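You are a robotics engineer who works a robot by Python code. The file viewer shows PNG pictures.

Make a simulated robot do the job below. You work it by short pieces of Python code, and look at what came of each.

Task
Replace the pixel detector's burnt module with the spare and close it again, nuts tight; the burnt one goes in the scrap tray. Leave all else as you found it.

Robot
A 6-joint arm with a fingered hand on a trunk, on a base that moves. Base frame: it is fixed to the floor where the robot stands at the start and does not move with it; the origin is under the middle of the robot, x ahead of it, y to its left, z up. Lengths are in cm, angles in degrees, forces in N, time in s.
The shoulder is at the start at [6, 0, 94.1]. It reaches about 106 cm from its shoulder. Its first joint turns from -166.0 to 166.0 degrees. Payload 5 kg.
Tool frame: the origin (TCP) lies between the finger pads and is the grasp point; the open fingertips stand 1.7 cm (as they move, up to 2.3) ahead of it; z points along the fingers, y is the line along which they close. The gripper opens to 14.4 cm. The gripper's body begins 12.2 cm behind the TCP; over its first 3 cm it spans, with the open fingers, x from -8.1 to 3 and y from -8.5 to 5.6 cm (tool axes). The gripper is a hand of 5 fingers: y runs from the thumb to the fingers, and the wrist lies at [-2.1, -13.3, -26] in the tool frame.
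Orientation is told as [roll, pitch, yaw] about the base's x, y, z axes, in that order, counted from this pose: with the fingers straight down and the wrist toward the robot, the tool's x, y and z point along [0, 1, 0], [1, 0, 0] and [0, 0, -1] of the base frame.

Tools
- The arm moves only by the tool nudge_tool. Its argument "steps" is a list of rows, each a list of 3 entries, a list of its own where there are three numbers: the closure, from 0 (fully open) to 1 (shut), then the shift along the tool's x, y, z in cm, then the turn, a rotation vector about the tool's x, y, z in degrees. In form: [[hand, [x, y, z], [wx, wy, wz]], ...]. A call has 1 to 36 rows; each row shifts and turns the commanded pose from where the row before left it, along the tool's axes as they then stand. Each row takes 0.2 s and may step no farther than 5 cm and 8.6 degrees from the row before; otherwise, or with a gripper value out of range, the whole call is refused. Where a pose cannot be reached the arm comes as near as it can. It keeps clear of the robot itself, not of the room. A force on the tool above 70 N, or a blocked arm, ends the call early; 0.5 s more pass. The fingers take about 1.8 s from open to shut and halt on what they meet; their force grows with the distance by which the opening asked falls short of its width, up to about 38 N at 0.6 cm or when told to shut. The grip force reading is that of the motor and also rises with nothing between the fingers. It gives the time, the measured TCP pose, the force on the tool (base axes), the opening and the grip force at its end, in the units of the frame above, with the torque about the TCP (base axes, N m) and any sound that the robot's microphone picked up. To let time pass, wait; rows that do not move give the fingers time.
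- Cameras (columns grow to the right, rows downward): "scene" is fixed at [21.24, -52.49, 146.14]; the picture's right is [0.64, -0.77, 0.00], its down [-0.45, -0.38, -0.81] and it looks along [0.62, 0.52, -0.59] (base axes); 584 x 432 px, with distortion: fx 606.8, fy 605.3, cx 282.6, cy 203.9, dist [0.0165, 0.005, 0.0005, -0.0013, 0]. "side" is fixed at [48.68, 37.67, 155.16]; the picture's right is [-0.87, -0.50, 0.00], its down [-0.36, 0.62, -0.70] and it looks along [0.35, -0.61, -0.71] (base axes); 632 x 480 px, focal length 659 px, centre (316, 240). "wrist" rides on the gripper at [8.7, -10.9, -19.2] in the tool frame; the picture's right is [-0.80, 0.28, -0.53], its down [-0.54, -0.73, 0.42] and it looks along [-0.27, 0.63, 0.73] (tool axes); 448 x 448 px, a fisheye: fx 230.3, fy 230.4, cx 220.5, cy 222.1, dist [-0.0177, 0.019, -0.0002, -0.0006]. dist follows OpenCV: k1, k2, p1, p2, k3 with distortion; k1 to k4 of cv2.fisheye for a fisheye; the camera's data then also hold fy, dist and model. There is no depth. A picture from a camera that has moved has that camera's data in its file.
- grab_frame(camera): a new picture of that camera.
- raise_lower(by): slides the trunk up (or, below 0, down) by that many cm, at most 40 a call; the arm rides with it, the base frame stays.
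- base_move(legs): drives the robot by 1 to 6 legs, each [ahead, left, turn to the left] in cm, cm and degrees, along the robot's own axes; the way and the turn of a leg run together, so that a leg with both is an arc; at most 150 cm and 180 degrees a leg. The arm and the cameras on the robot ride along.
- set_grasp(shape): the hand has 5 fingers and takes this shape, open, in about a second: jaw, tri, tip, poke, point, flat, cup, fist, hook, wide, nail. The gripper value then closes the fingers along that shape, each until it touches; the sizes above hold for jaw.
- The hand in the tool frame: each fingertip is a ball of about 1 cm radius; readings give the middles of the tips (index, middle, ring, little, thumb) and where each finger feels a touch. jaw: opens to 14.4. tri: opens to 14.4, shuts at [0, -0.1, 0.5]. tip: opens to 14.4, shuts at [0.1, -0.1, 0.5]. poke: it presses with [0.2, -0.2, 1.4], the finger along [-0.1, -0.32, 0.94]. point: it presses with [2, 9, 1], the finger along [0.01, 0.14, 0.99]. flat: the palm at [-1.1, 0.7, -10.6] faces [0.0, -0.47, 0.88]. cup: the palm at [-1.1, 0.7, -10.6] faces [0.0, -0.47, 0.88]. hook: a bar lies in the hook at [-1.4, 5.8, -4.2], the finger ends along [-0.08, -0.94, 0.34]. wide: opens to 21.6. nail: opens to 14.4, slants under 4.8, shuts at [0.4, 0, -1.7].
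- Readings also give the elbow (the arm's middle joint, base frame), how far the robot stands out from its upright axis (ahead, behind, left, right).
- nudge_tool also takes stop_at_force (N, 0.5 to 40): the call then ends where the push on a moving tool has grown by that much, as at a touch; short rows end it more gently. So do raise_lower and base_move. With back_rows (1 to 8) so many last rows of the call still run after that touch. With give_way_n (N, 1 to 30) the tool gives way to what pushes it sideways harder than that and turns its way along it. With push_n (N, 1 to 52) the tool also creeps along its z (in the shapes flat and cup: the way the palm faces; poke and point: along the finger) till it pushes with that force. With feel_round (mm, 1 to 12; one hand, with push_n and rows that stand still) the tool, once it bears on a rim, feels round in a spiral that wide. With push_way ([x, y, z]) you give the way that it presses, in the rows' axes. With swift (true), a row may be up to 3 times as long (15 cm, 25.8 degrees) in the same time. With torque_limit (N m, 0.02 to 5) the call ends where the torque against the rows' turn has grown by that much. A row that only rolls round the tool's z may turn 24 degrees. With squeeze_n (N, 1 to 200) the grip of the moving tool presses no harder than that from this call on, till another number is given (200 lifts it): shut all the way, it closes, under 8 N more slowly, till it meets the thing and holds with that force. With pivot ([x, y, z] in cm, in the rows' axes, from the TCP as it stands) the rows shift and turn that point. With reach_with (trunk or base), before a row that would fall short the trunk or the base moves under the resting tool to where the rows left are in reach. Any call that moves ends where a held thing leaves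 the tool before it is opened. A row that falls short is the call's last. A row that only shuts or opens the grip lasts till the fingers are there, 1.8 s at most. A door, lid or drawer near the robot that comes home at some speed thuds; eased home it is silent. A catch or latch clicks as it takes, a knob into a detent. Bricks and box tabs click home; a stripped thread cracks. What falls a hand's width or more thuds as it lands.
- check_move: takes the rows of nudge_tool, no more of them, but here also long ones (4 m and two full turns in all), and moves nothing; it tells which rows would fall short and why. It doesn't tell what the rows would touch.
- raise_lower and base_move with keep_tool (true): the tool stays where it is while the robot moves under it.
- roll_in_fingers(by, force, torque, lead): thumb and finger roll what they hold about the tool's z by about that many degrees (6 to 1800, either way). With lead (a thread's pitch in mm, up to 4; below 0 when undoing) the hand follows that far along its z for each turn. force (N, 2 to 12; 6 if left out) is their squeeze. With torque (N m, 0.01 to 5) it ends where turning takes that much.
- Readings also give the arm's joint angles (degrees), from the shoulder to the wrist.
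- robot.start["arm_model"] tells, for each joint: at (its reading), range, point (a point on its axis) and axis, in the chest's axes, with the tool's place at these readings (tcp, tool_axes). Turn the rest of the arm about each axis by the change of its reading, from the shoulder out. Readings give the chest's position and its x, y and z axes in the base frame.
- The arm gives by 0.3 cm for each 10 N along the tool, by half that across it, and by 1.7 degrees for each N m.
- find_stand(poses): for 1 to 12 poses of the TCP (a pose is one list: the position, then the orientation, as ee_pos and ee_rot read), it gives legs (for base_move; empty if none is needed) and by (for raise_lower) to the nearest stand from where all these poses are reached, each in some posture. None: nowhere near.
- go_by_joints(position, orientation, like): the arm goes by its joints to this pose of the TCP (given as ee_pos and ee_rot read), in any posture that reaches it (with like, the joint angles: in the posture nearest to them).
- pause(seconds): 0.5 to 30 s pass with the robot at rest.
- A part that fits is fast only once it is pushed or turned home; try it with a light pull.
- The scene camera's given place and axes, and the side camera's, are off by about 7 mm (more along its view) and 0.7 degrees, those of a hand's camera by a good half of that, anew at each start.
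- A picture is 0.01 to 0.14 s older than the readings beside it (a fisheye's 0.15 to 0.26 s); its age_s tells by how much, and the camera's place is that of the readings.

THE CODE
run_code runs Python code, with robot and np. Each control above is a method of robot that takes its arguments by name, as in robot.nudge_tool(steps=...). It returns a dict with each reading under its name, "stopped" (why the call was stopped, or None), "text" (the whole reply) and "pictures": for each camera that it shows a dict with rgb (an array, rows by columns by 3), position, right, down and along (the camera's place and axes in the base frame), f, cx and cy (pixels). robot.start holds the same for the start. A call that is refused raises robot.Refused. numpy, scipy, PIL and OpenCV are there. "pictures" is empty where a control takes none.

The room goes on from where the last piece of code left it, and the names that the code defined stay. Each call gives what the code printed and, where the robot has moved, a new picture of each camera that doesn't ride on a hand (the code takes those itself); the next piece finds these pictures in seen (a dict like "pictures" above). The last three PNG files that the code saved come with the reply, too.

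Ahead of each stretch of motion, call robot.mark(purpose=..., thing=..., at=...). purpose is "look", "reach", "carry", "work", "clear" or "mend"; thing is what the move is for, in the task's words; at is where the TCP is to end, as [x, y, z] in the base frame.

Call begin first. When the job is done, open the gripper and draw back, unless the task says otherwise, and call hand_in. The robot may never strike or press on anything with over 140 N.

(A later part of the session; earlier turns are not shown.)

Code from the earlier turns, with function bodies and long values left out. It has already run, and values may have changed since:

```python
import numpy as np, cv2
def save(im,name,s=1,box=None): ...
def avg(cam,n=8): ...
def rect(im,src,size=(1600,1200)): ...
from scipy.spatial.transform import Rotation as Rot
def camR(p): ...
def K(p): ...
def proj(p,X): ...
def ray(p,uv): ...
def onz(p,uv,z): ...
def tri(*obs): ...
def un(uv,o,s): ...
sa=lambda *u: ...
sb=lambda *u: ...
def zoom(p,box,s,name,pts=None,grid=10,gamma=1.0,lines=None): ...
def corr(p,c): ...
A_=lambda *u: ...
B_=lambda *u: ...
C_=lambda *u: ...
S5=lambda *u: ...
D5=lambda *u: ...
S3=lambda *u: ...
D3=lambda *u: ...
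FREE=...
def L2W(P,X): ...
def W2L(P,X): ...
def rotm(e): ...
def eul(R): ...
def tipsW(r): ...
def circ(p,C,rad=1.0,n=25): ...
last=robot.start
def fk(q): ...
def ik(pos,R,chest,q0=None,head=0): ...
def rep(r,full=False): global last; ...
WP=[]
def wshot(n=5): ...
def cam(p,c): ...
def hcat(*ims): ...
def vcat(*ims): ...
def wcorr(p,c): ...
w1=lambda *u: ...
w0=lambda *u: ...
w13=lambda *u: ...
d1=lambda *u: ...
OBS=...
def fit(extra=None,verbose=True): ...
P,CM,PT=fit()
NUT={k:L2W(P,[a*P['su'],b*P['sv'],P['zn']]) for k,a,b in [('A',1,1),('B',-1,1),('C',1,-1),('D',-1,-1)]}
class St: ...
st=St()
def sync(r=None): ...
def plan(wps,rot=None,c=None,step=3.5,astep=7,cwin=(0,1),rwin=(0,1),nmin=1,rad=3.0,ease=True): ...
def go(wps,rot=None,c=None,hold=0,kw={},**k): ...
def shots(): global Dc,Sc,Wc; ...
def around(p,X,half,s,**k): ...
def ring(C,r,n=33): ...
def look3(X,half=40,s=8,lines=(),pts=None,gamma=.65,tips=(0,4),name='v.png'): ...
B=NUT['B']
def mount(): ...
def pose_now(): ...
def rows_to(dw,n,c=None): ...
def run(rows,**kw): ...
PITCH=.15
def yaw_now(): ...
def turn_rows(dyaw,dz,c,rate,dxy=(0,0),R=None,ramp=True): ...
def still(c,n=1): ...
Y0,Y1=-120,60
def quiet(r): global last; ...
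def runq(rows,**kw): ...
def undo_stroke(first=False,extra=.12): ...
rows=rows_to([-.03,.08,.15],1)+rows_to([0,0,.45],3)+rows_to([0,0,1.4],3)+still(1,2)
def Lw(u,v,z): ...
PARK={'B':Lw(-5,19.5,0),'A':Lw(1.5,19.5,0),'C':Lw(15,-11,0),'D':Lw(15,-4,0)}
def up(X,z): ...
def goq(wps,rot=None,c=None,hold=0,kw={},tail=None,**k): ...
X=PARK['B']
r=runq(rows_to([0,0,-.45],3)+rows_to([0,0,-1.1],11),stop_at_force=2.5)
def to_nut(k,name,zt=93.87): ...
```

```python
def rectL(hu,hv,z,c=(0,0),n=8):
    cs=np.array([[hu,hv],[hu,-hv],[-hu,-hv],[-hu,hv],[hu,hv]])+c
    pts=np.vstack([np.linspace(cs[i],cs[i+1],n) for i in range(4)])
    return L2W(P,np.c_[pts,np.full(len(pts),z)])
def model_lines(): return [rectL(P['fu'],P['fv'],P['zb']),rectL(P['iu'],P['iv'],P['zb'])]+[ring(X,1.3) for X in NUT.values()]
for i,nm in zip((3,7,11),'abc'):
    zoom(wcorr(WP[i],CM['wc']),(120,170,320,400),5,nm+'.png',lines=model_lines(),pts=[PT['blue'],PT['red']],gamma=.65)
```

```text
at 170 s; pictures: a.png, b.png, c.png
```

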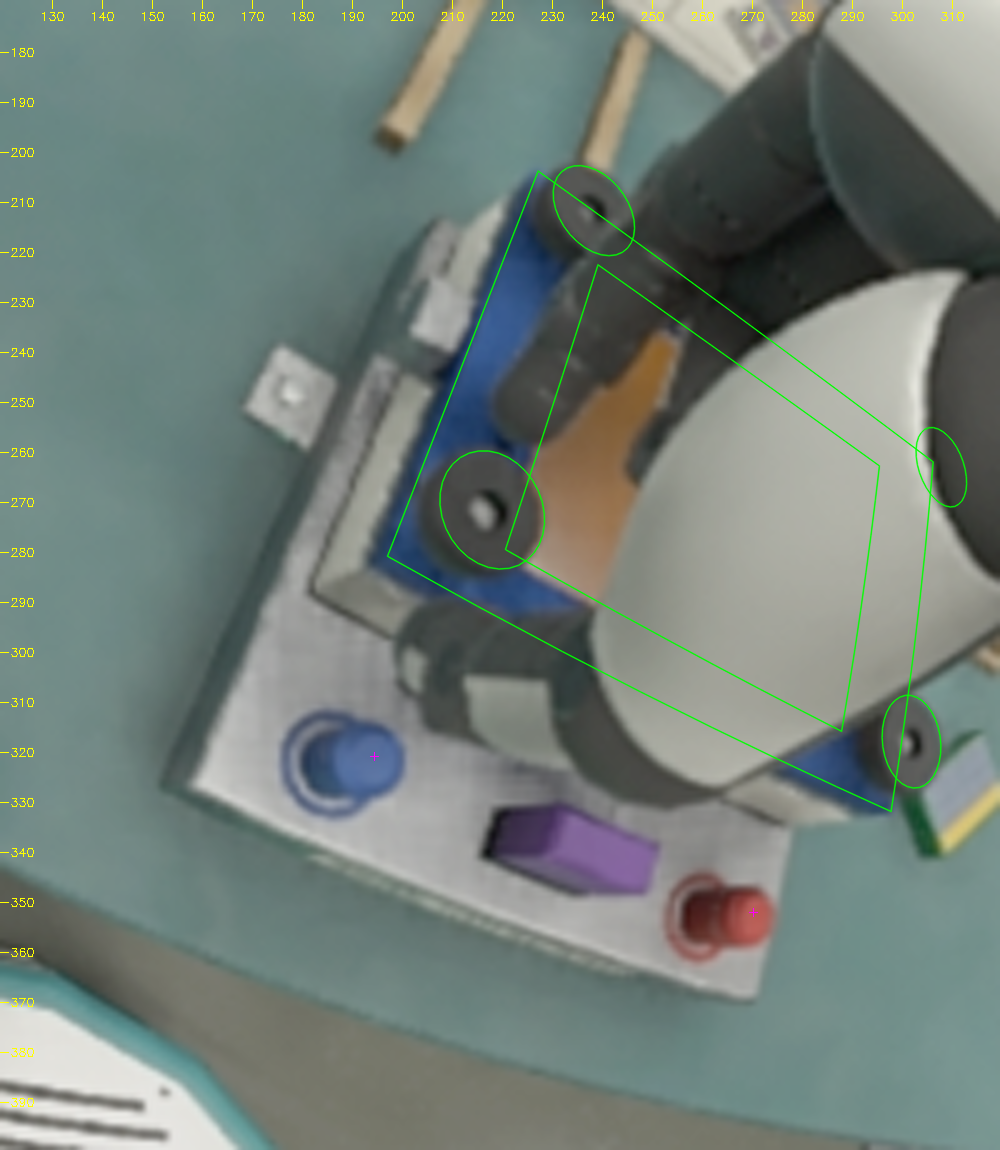

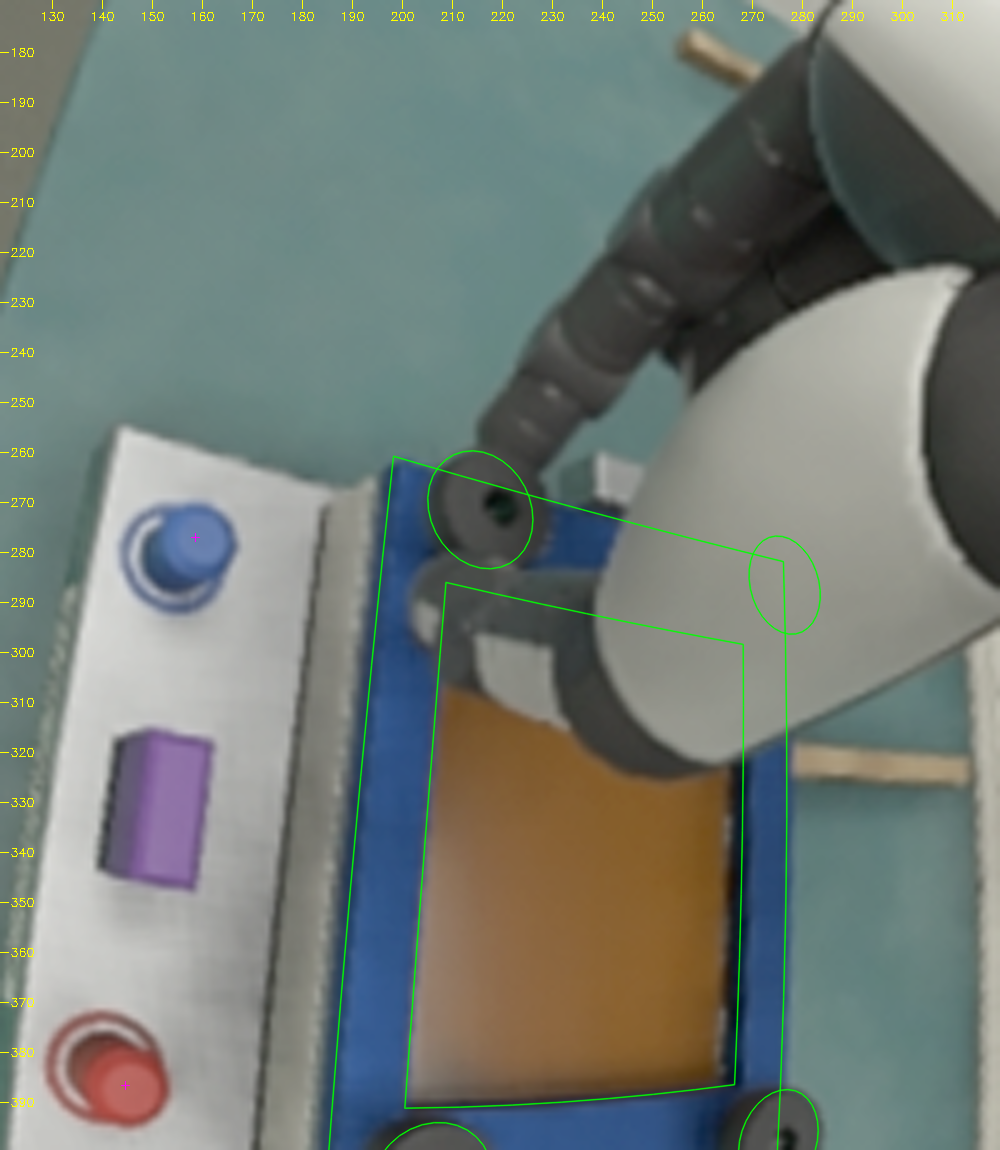

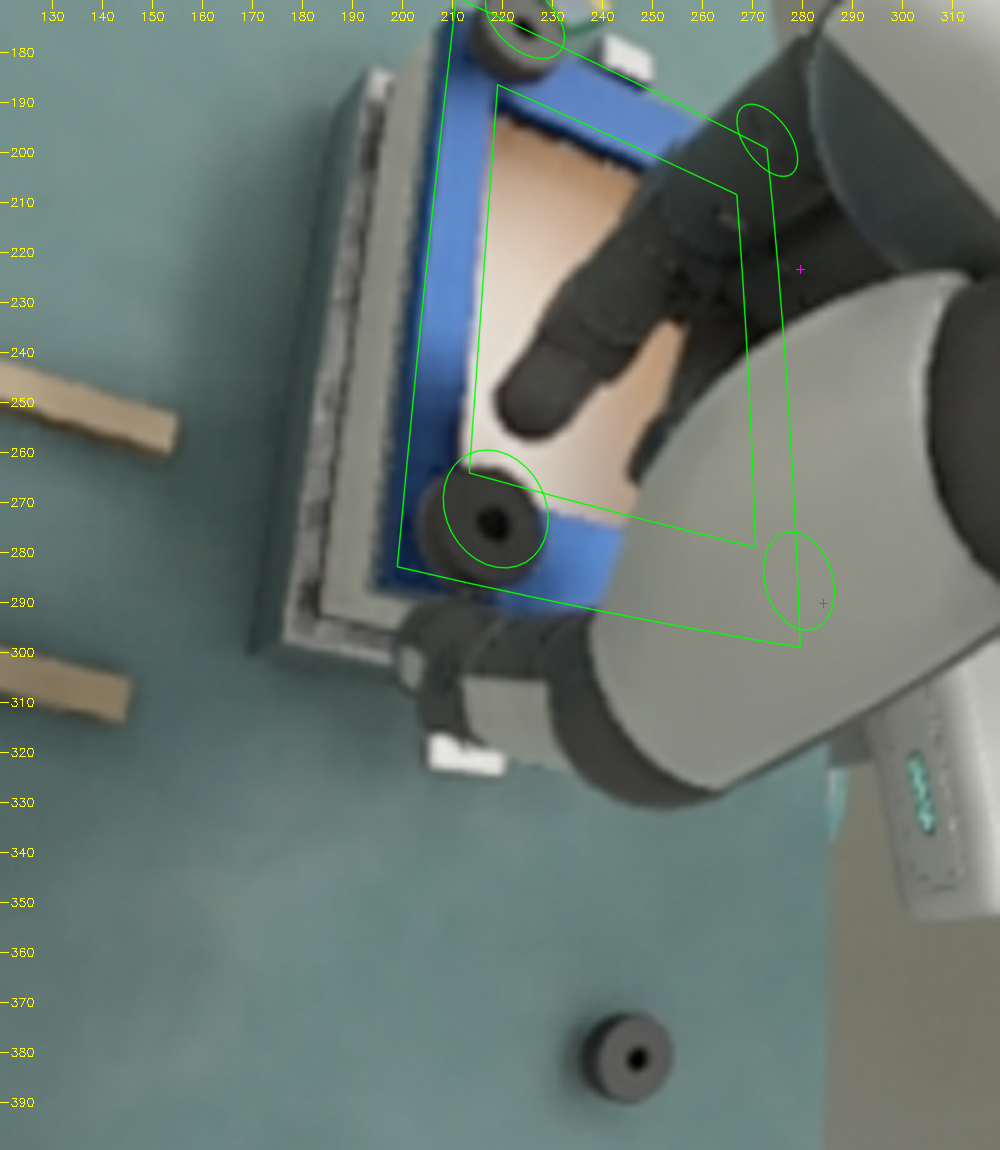

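```python
wv=lambda i,*u:(i,un(u,(120,170),5))
OBS+=[('-su,sv,zn',wv(3,489,509)),('su,sv,zn',wv(3,594,210)),('-su,-sv,zn',wv(3,913,743)),('-su,sv,zn',(2,np.array([207.2,277.8]))),('-su,sv,zn',(4,np.array([217.4,271.7]))),
('-fu,fv,zb',wv(7,393,458)),('-iu,-iv,zb',wv(7,403,1104)),('iu,-iv,zb',wv(7,733,1087)),('-su,sv,zn+.55',(7,np.array([219.6,271.1]))),
('su,sv,zn',wv(11,494,524)),('su,-sv,zn',wv(11,522,25)),('0,-(tv0+tv1)/2,ztab',wv(11,628,57)),('su,sv,zn',(11,np.array([218.3,274.6])))]
FREE['blue']+=(wv(3,372,759),wv(7,201,539));FREE['red']+=(wv(3,751,916),wv(7,130,1093))
P,CM,PT=fit()
def upd_nuts():
    global NUT
    NUT={k:L2W(P,[a*P['su'],b*P['sv'],P['zn']]) for k,a,b in [('A',1,1),('B',-1,1),('C',1,-1),('D',-1,-1)]};print(NUT)
upd_nuts()
for e,(c,uv) in OBS:
    if isinstance(c,int): print(c,e,proj(CM[c],L2W(P,eval(e,{},P)))[0]-uv)
```

```text
code10:48: RuntimeWarning: invalid value encountered in sqrt
  sd=np.sqrt(np.diag(np.linalg.pinv(s.jac.T@s.jac)))
rms 0.6160214957718066 cam [ 0.24  0.59 -0.06  0.57  0.54 -0.2  -0.21  0.17  0.2   0.16  0.21 -0.19  0.23 -0.02 -0.19  0.31  0.15 -0.06] sd [0.03 0.03 0.16 0.02 0.03 0.07]
{'cx': 66.68, 'cy': -6.94, 'yaw': -14.25, 'su': 4.5, 'sv': 7.04, 'zn': 93.5, 'fu': 5.99, 'fv': 8.3, 'zb': 91.97, 'zw': 90.68, 'zg': 87.79, 'zt': 85.18, 'bu1': 6.46, 'bu0': -7.02, 'bv': 9.14, 'tu': 0.88, 'tv0': 8.62, 'tv1': 9.82, 'ztab': 92.3, 'iu': 4.42, 'iv': 5.72, 'ztb': 90.83, 'zr': 85.98}
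{'A': array([72.77, -1.23, 93.5 ]), 'B': array([64.06,  0.98, 93.5 ]), 'C': array([ 69.31, -14.87,  93.5 ]), 'D': array([ 60.59, -12.66,  93.5 ])}
1 su,-sv,zn [-0.23  0.11]
1 -su,-sv,zn [-0.26  0.52]
1 0,(tv0+tv1)/2,ztab [-0.45  0.05]
1 0,-(tv0+tv1)/2,ztab [-0.45  0.3 ]
0 -su,sv,zn [ 0.79 -0.03]
3 -su,sv,zn [-0.1   0.16]
3 su,sv,zn [-0.55  0.03]
3 -su,-sv,zn [-0.49 -0.05]
2 -su,sv,zn [-0.41  0.47]
4 -su,sv,zn [0.61 0.06]
7 -fu,fv,zb [0.46 0.26]
7 -iu,-iv,zb [0.55 0.82]
7 iu,-iv,zb [ 0.45 -0.46]
7 -su,sv,zn+.55 [-0.26 -0.54]
11 su,sv,zn [-0.13 -0.47]
11 su,-sv,zn [0.37 0.13]
11 0,-(tv0+tv1)/2,ztab [ 0.06 -0.31]
11 su,sv,zn [-0.03 -0.67]
at 170 s; pictures: none, as the robot has not moved
```

```python
Y0,Y1=-125,65
def first_stroke(k,name,sq=14):
    X=NUT[k]
    robot.mark(purpose='work',thing=name,at=[float(v) for v in up(X,94.6)])
    d=X-np.array(last['ee_pos']);d[2]=0
    rows=rows_to(d,1) if np.linalg.norm(d)>.08 else []
    dy=Y1-yaw_now()
    a,R=turn_rows(20,0,1,7,ramp=False);b,R=turn_rows(dy-20,PITCH*dy/360*.5,1,13,R=R)
    return runq(rows+still(1)+a+b,squeeze_n=sq)
def undo_stroke(extra=0,back=0,hold=0,sq=8):
    a,R=turn_rows(Y0-yaw_now(),-back,.73,23);rows=still(.73)+a
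    dy=Y1-Y0
    b,R=turn_rows(dy,PITCH*dy/360+extra,1,14,R=R)
    return runq(rows+still(1)+b+still(1,hold),squeeze_n=sq)
r=first_stroke('A','far left nut')
for i in range(2):
    if r['stopped']: break
    r=undo_stroke()
shots();look3(NUT['A'],lines=[ring(NUT['A'],1.3),ring(NUT['A']+[0,0,.5],1.3)],tips=None)
```

```text
t 175.1 p [72.92, -1.31, 93.94] [-0.6, 0.2, 64.7] F [0.9, 0.8, 2.3] Tz 0.0 op 1.58 g 14.0 touch [[0.06, 1.26, 0.56], None, None, None, [0.03, -1.28, 0.35]] [] 
t 183.8 p [72.83, -1.18, 94.07] [-0.5, 0.1, 64.7] F [-2.1, 2.5, 0.0] Tz -0.05 op 1.72 g 8.3 touch [[0.12, 1.38, 0.67], None, None, None, [0.09, -1.14, 0.42]] [] 
t 192.5 p [72.76, -1.13, 94.21] [-0.6, 0.2, 65.0] F [-0.7, 3.0, 0.9] Tz -0.04 op 2.39 g 8.0 touch [[0.02, 1.32, 0.6], None, None, None, [0.08, -1.35, 0.4]] [] 
box (205, 165, 285, 245) s 8
box (261, 289, 341, 369) s 8
box (177, 234, 257, 314) s 8
at 193 s; pictures: scene, side, v.png
```

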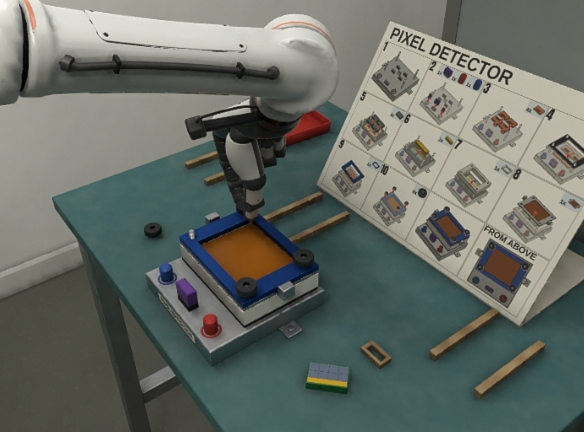

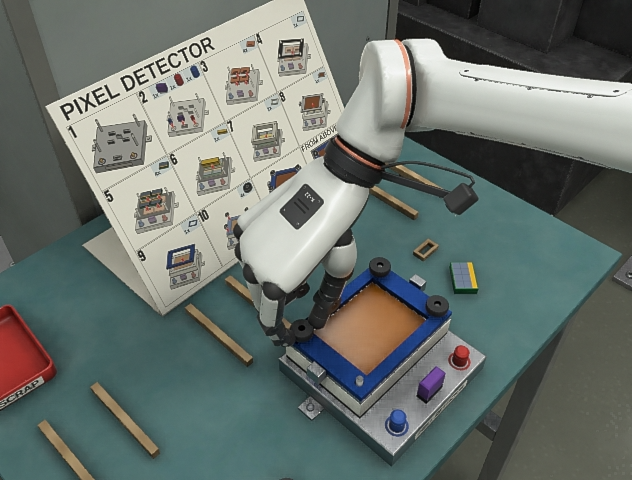

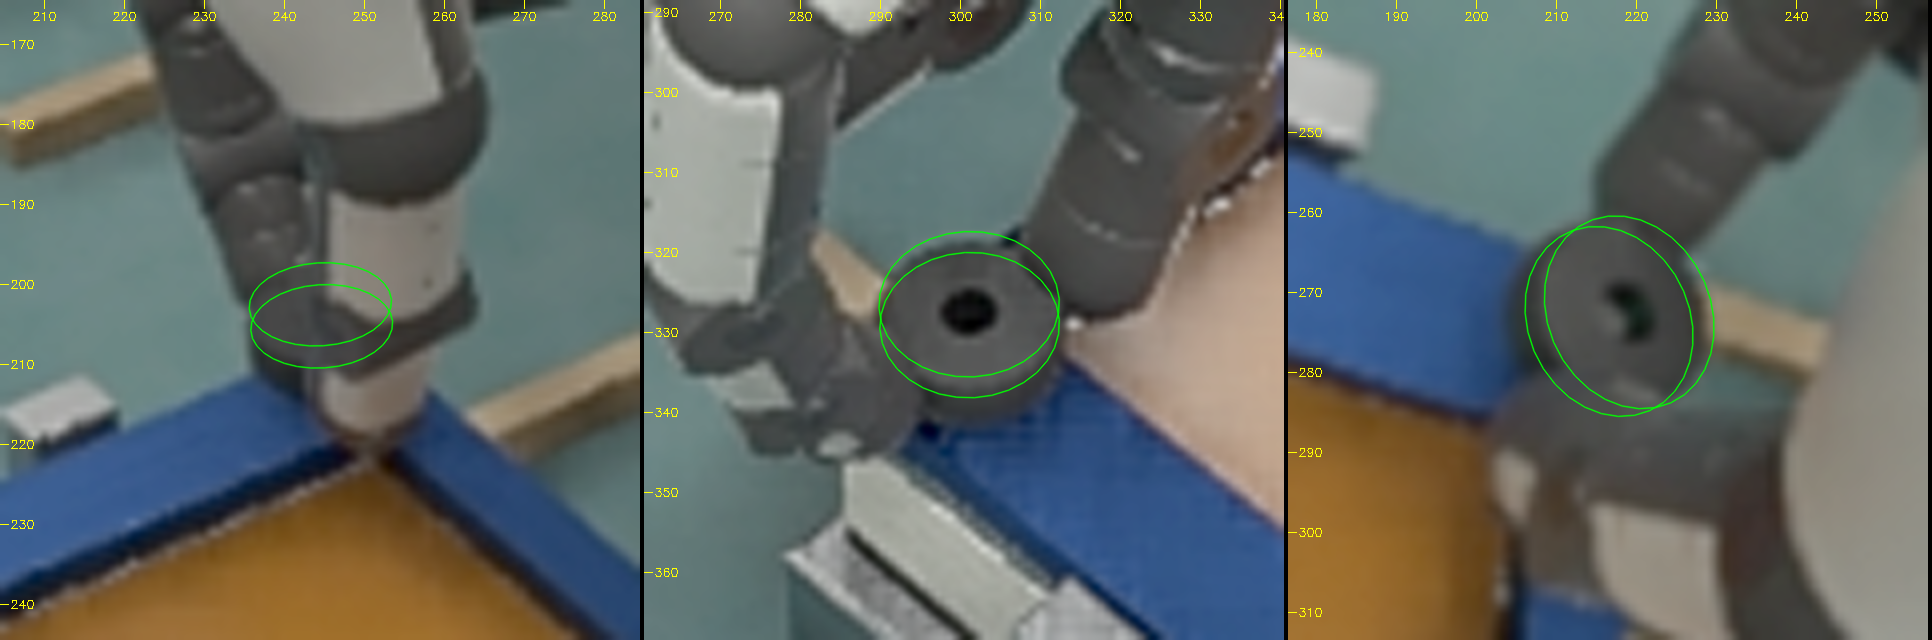

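```python
def runq(rows,**kw):
    r=robot.nudge_tool(steps=rows,**kw);quiet(r);st.c=rows[-1][0]
    ps=[st.p];Rs=[st.R]
    for c,d,w in rows: ps.append(ps[-1]+Rs[-1]@np.array(d));Rs.append(Rs[-1]@Rot.from_rotvec(np.radians(w)).as_matrix())
    rotates=any(np.any(w) for c,d,w in rows)
    if 'push_n' in kw or 'give_way_n' in kw or (r['stopped'] and rotates):
        keep=st.R;sync(r)
        if not rotates and 'give_way_n' not in kw: st.R=keep
    elif r['stopped']:
        m=np.array(r['ee_pos']);best=None
        for a,b in zip(ps[:-1],ps[1:]):
            t=np.clip((m-a)@(b-a)/max((b-a)@(b-a),1e-9),0,1);q=a+t*(b-a)
            if best is None or np.linalg.norm(q-m)<np.linalg.norm(best-m): best=q
        st.p=best
    else: st.p,st.R=ps[-1],Rs[-1]
    print('t',r['clock'],'p',r['ee_pos'],r['ee_rot'],'F',r.get('mean force',r['force']),'T',r['torque'],'op',r['opening'],'g',r['grip_force'],'touch',r.get('touch'),[l for l in r['text'].split('\n') if 'sound' in l or 'heard' in l],(r['stopped'] or '')[:70])
    return r
for i in range(5):
    r=undo_stroke(back=.12 if i<3 else 0,extra=.1 if i==4 else 0,hold=3 if i==4 else 0)
    if r['stopped']: break
shots();look3(NUT['A'],lines=[ring(NUT['A'],1.3),ring(NUT['A']+[0,0,.6],1.3)],tips=None)
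```

```text
t 201.1 p [72.84, -1.21, 94.25] [-0.1, 0.1, 64.9] F [-1.0, 3.4, -0.1] T [0.02, 0.01, -0.03] op 2.17 g 7.8 touch [[0.09, 1.32, 0.63], None, None, None, [0.18, -1.14, 0.41]] [] 
t 209.5 p [72.88, -1.18, 94.22] [-0.6, 0.1, 64.9] F [0.8, 4.6, -0.5] T [0.09, 0.0, -0.03] op 2.1 g 7.6 touch [[0.15, 1.42, 0.59], None, None, None, [0.21, -1.35, 0.36]] [] 
t 218.3 p [72.83, -1.16, 94.25] [-0.6, 0.2, 64.9] F [-0.9, 4.2, -0.5] T [0.02, 0.0, -0.01] op 2.32 g 8.0 touch [[0.04, 1.27, 0.57], None, None, None, [0.19, -1.39, 0.44]] [] 
t 226.7 p [72.89, -1.21, 94.45] [-0.5, 0.0, 64.9] F [1.2, 3.5, 1.1] T [0.02, 0.02, 0.02] op 2.37 g 7.9 touch [[-0.02, 1.3, 0.57], None, None, None, [0.09, -1.25, 0.42]] [] 
t 235.4 p [72.61, -1.2, 94.57] [-0.1, -0.1, 64.8] F [-3.98, 0.75, -0.08] T [-0.01, 0.04, 0.0] op 2.02 g 8.0 touch [[0.02, 1.4, 0.64], None, None, None, [0.05, -1.21, 0.4]] [] 
box (205, 165, 285, 245) s 8
box (261, 289, 341, 369) s 8
box (175, 234, 255, 314) s 8
at 235 s; pictures: scene, side, v.png
```

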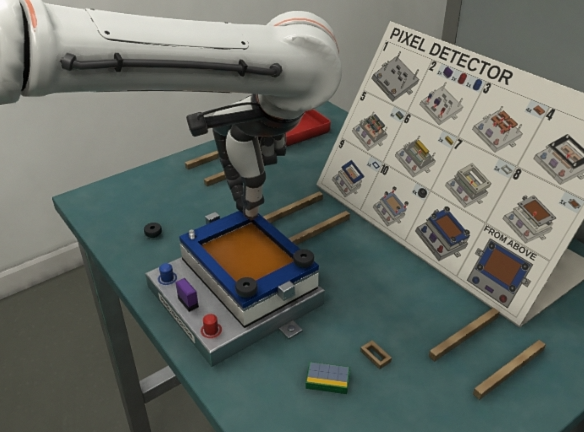

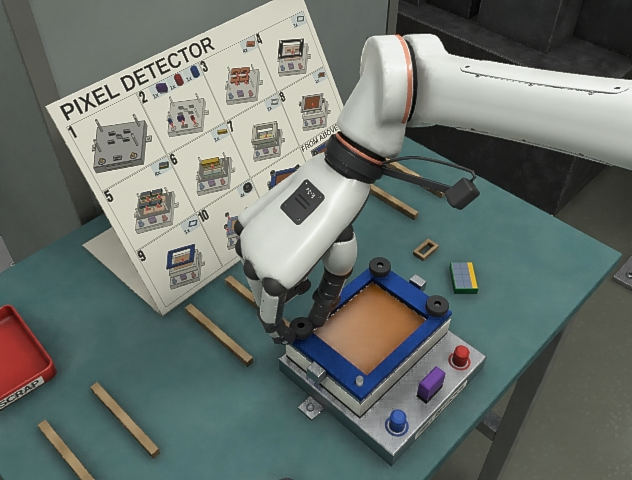

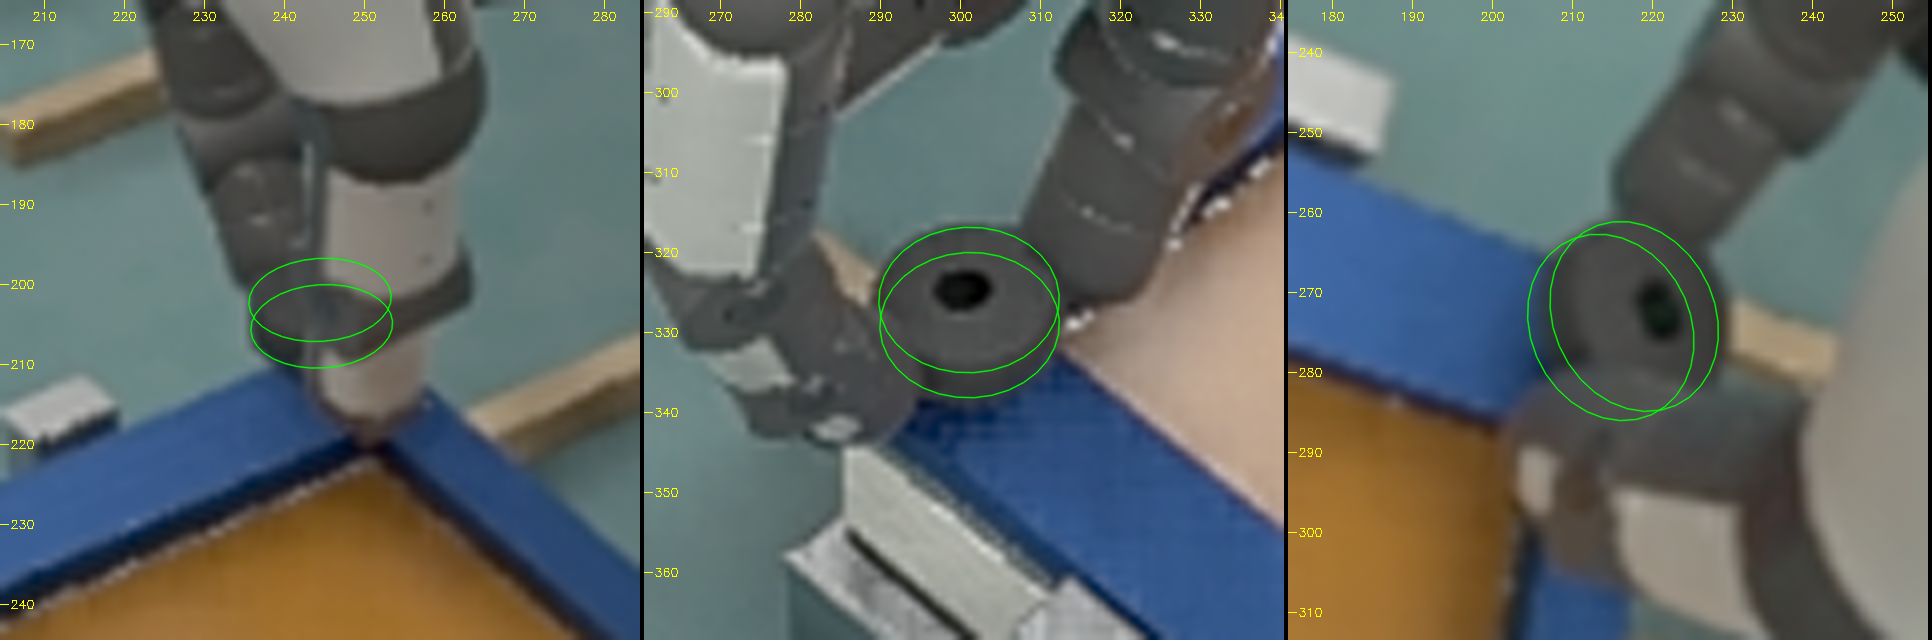

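```python
def lift_nut():
    F=np.array(last.get('mean force',last['force']));d=np.clip(F*.02,-.1,.1);d[2]=.15
    return runq(rows_to(d,1)+rows_to([0,0,.45],3)+rows_to([0,0,1.2],3),stop_at_force=7)
def park_nut(k,name,yaw=-20):
    X=PARK[k]
    robot.mark(purpose='carry',thing=name,at=[float(v) for v in up(X,86.9)])
    st.R=rotm(last['ee_rot']) if abs(last['ee_rot'][0])+abs(last['ee_rot'][1])>.6 else st.R
    goq([up(st.p,98),up(X,98),up(X,87.6)],rot=[0,0,yaw],rwin=(.05,.8),step=3.5,astep=8)
    return runq(rows_to([0,0,-.3],2)+rows_to([0,0,-.8],8),stop_at_force=2.5)
r=lift_nut()
if not r['stopped']:
    shots();look3(np.array(last['ee_pos']),tips=None,name='a.png')
    park_nut('A','far left nut')
    shots();look3(np.array(last['ee_pos']),tips=None)
```

```text
t 237.3 p [72.63, -1.3, 96.27] [-0.1, -0.1, 64.7] F [0.3, -0.2, 0.1] T [-0.02, 0.01, -0.01] op 2.2 g 7.9 touch [[0.0, 1.4, 0.45], None, None, None, [0.0, -1.26, 0.41]] [] 
box (203, 150, 283, 230) s 8
box (262, 274, 342, 354) s 8
box (179, 231, 259, 311) s 8
t 241.5 p [72.91, 11.47, 87.89] [-0.2, -0.3, -20.1] F [-0.4, -0.6, -0.4] T [-0.01, 0.0, 0.04] op 2.15 g 8.4 touch [[-0.06, 1.41, 0.61], None, None, None, [0.14, -1.17, 0.38]] [] 
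t 243.8 p [72.88, 11.31, 86.93] [-0.2, -0.3, -20.1] F [-0.2, 0.1, -0.3] T [0.0, 0.03, 0.0] op 2.15 g 8.3 touch [[-0.03, 1.4, 0.57], None, None, None, [0.15, -1.13, 0.44]] [] 
box (151, 169, 231, 249) s 8
box (204, 400, 284, 480) s 8
box (181, 231, 261, 311) s 8
at 244 s; pictures: scene, side, a.png, v.png
```

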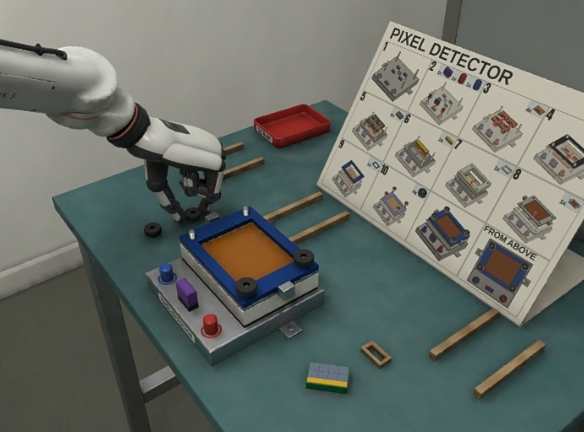

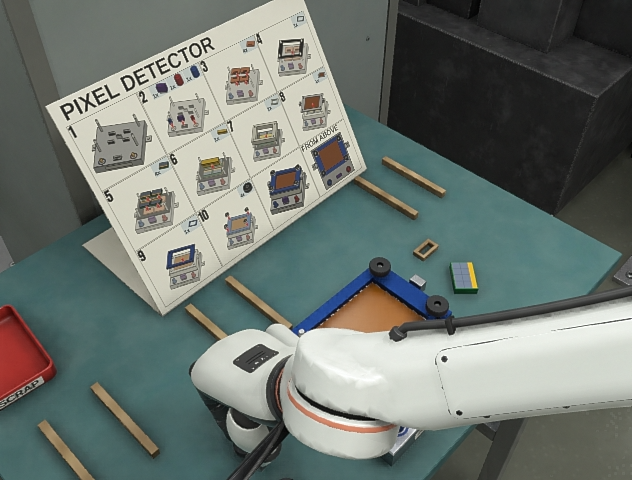

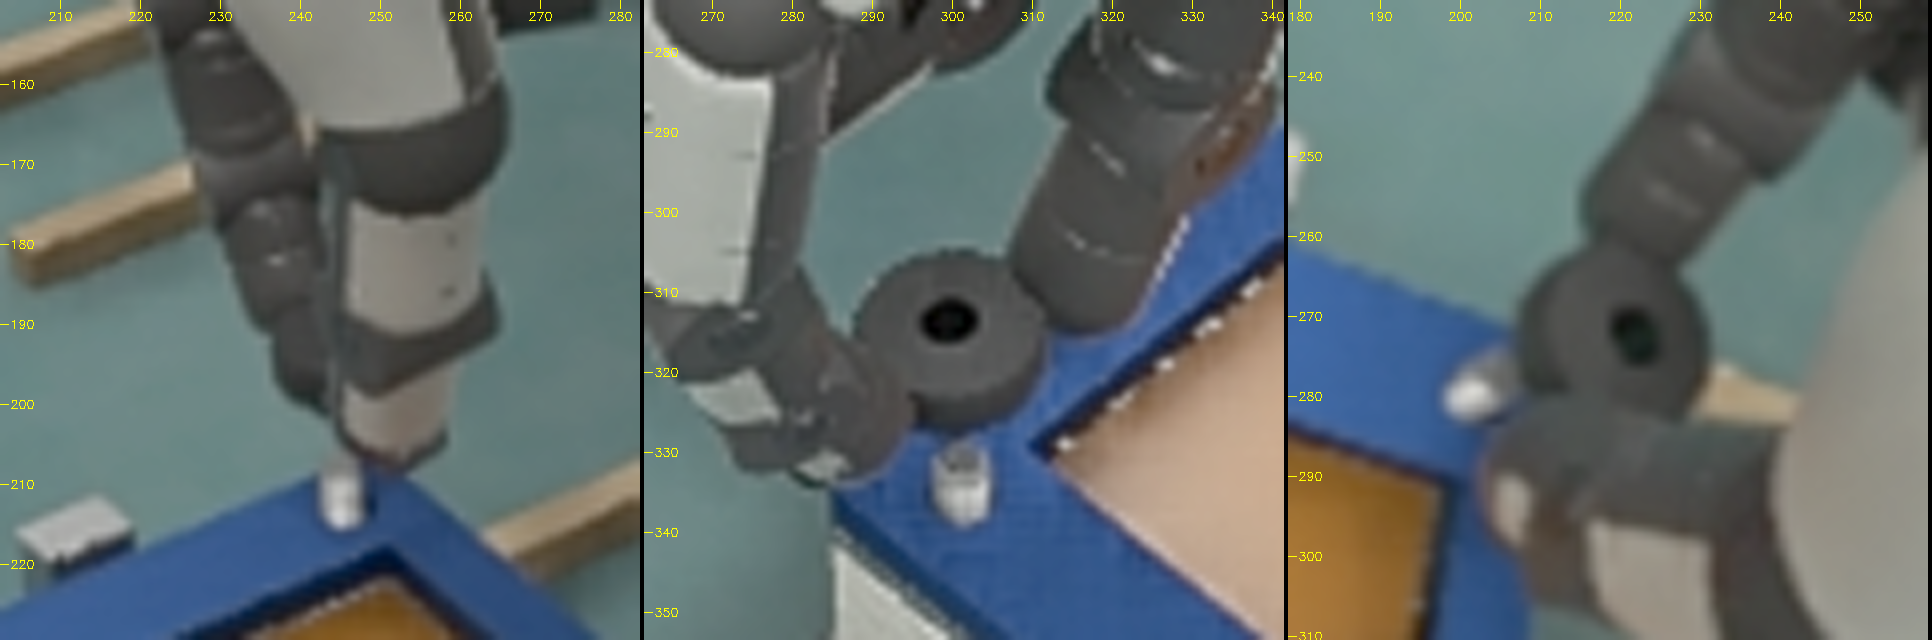

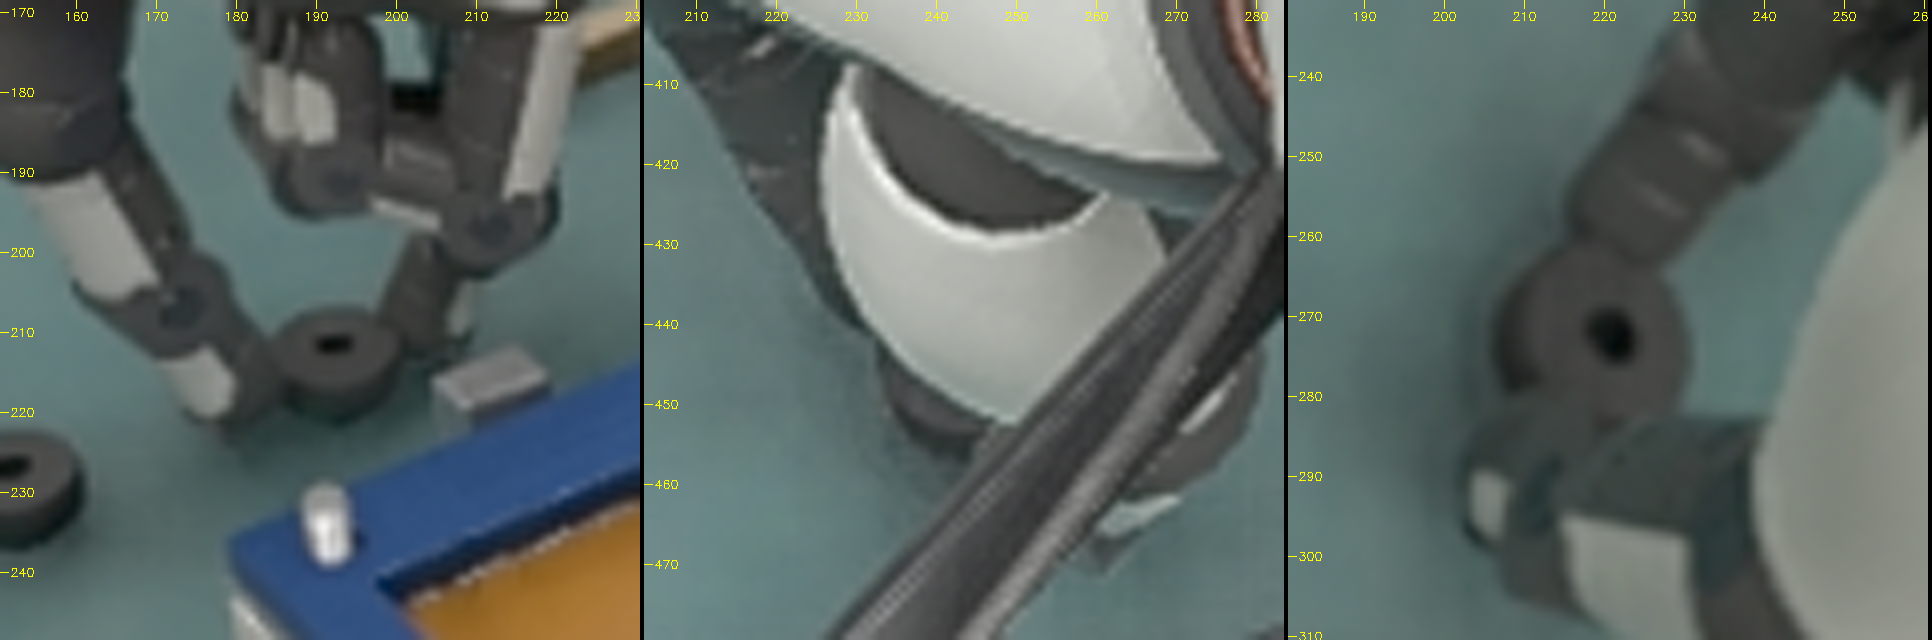

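```python
def to_nut(k,name,zt=93.85):
    X=NUT[k]
    robot.mark(purpose='clear',thing='the nut on the bench',at=[float(v) for v in up(st.p,90)])
    runq(still(.72),squeeze_n=8);sync()
    robot.mark(purpose='reach',thing=name,at=[float(v) for v in up(X,zt)])
    goq([up(st.p,98),up(X,98),up(X,95.0)],rot=[0,0,Y0],rwin=(.2,.9),step=3.5,astep=8.3)
    d=up(X,zt)-np.array(last['ee_pos'])
    return runq(rows_to(d*.75,3)+rows_to(d*.25,3),stop_at_force=4)
def undo_stroke(X,z0,extra=0,hold=0,sq=8):
    d=up(X,z0)-np.array(last['ee_pos']);d[:2]*=.5
    a,R=turn_rows(Y0-yaw_now(),d[2],.73,23,dxy=d[:2]);rows=still(.73)+a
    dy=Y1-Y0
    b,R=turn_rows(dy,PITCH*dy/360+extra,1,14,R=R)
    return runq(rows+still(1)+b+still(1,hold),squeeze_n=sq)
def undo(k,name):
    r=first_stroke(k,name)
    for i in range(1,8):
        if r['stopped']: return r
        r=undo_stroke(NUT[k],max(93.85,93.6+.079*i),extra=.08 if i==7 else 0,hold=3 if i==7 else 0)
    return r
r=to_nut('C','far right nut')
shots();look3(NUT['C'],lines=[ring(NUT['C'],1.3)],name='a.png')
if not r['stopped']:
    r=undo('C','far right nut')
    shots();look3(NUT['C'],lines=[ring(NUT['C'],1.3),ring(NUT['C']+[0,0,.6],1.3)],tips=None)
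```

```text
t 245.3 p [72.88, 11.31, 86.93] [-0.2, -0.3, -20.1] F [-0.14, 0.03, 0.2] T [0.0, 0.01, 0.0] op 4.08 g 0.0 touch None [] 
t 250.5 p [69.17, -14.69, 94.86] [-0.2, 0.2, -124.9] F [0.2, 0.4, 0.5] T [-0.02, 0.03, -0.04] op 4.08 g 0.1 touch None [] 
t 252.1 p [69.57, -15.07, 93.9] [-0.2, 0.2, -124.9] F [-0.5, -0.1, 0.8] T [0.01, 0.0, -0.03] op 4.1 g 0.0 touch [None, None, None, None, [0.2, -3.5, 1.68]] [] 
box (263, 216, 343, 296) s 8
box (340, 224, 420, 304) s 8
box (181, 233, 261, 313) s 8
t 257.4 p [69.27, -14.66, 93.94] [-0.2, -0.1, 64.8] F [1.9, 3.8, 2.5] T [0.11, 0.0, 0.02] op 2.36 g 14.2 touch [[0.13, 1.32, 0.6], None, None, None, [-0.19, -1.13, 0.31]] [] 
t 266.3 p [69.38, -14.93, 94.08] [-0.1, 0.0, 64.8] F [4.6, 2.5, 0.5] T [0.03, -0.02, -0.05] op 1.69 g 7.8 touch [[0.04, 1.43, 0.6], None, None, None, [-0.13, -1.15, 0.28]] [] 
t 275.9 p [70.21, -15.79, 93.84] [-2.2, 0.0, 63.4] F [32.7, -14.0, 0.4] T [-0.28, -0.57, -0.88] op 1.59 g 7.7 touch [[0.38, 2.4, 1.82], None, None, None, [0.72, -0.75, 0.16]] [] 
t 284.5 p [68.99, -14.54, 94.02] [-0.7, 0.0, 64.6] F [6.0, 0.3, 1.0] T [0.0, -0.02, -0.01] op 2.05 g 7.7 touch [[-0.04, 1.34, 0.56], None, None, None, [-0.14, -1.33, 0.43]] [] 
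t 293.8 p [70.12, -15.65, 94.06] [-2.4, 0.0, 62.8] F [43.8, -19.2, -0.2] T [-0.41, -0.85, -1.28] op 1.42 g 8.1 touch [[0.25, 2.64, 1.94], None, None, None, [0.61, -0.77, 0.3]] [] 
t 302.6 p [68.57, -14.26, 94.14] [-0.1, 0.1, 64.7] F [-1.6, -1.8, 3.4] T [-0.05, -0.01, -0.08] op 1.63 g 7.7 touch [[-0.07, 1.03, 0.61], None, None, None, [-0.19, -1.03, 0.4]] [] 
t 311.4 p [69.07, -14.62, 94.15] [-0.2, 0.0, 64.8] F [7.2, -1.3, -0.2] T [-0.02, 0.01, -0.03] op 2.2 g 7.9 touch [[0.09, 1.4, 0.64], None, None, None, [-0.11, -1.14, 0.41]] [] 
t 321.8 p [69.11, -14.69, 94.3] [-0.4, -0.1, 64.5] F [6.39, 1.12, 0.59] T [0.01, -0.06, 0.02] op 2.05 g 8.0 touch [[0.03, 1.31, 0.6], None, None, None, [-0.12, -1.29, 0.41]] [] 
box (263, 216, 343, 296) s 8
box (340, 224, 420, 304) s 8
box (179, 235, 259, 315) s 8
at 322 s; pictures: scene, side, a.png, v.png
```

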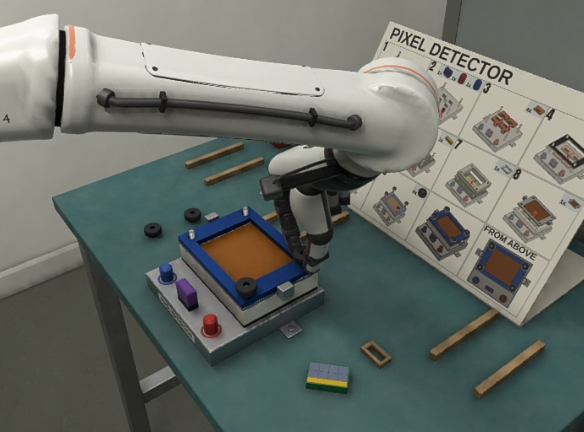

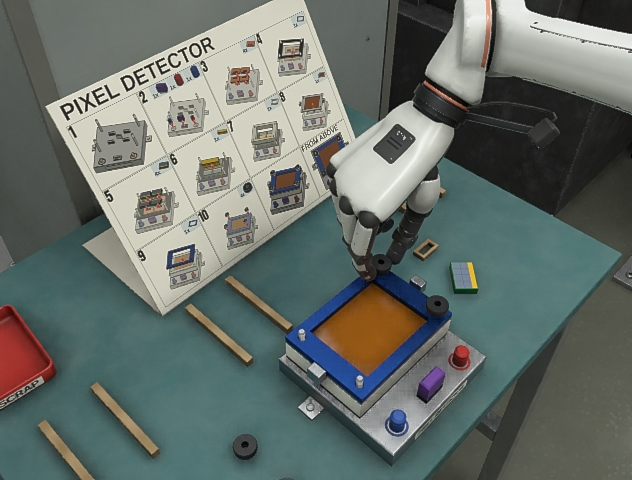

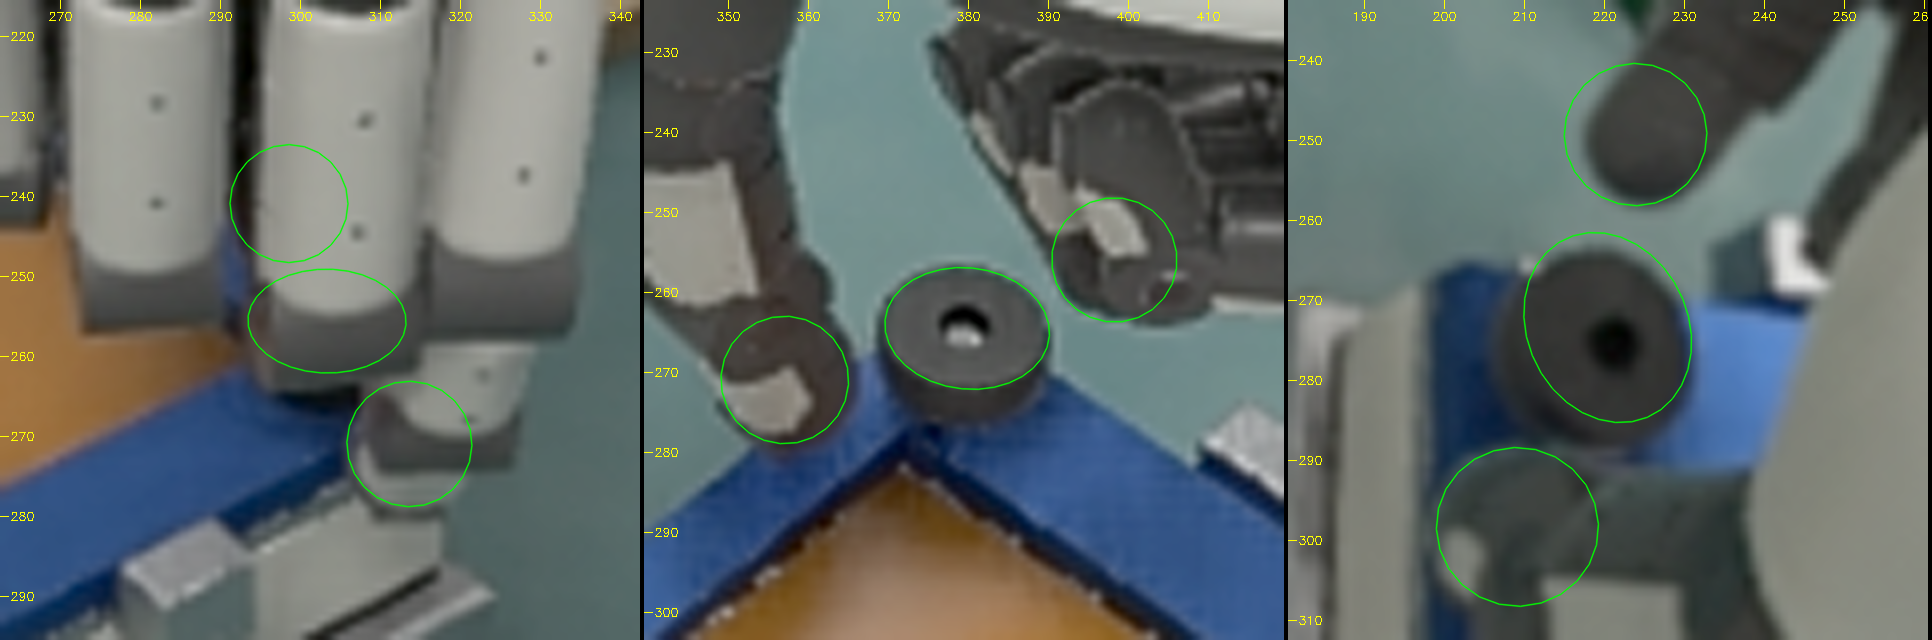

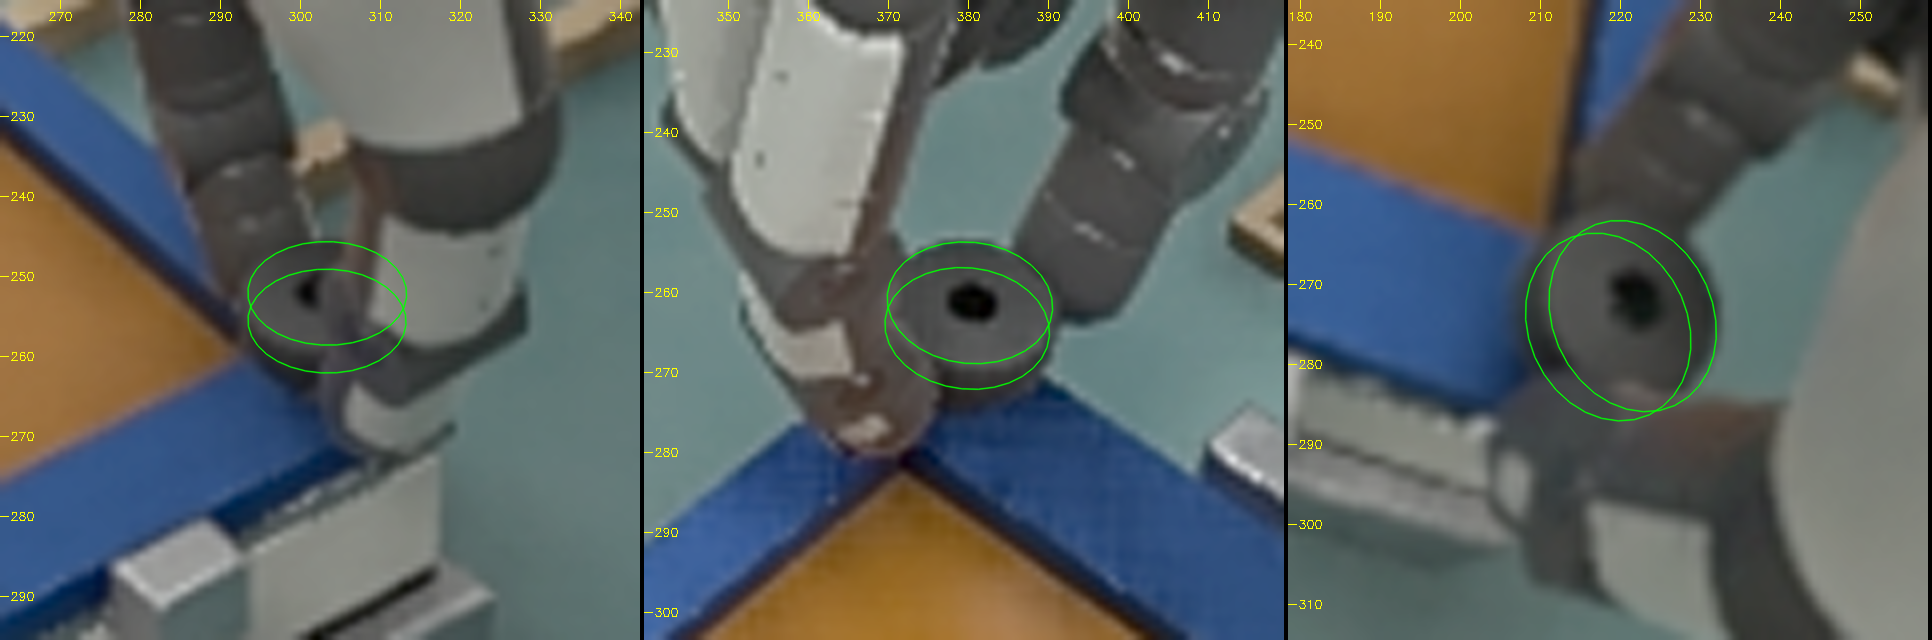

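```python
r=lift_nut()
shots();look3(np.array(last['ee_pos']),tips=None,name='a.png')
```

```text
t 324.0 p [69.14, -14.46, 96.02] [-0.1, -0.1, 64.5] F [0.5, -0.1, -0.1] T [-0.02, 0.0, 0.03] op 2.02 g 4.1 touch [[0.08, 1.07, 0.53], None, None, None, [0.13, -1.49, 0.41]] [] 
box (260, 200, 340, 280) s 8
box (341, 213, 421, 293) s 8
box (181, 229, 261, 309) s 8
at 324 s; pictures: scene, side, a.png
```

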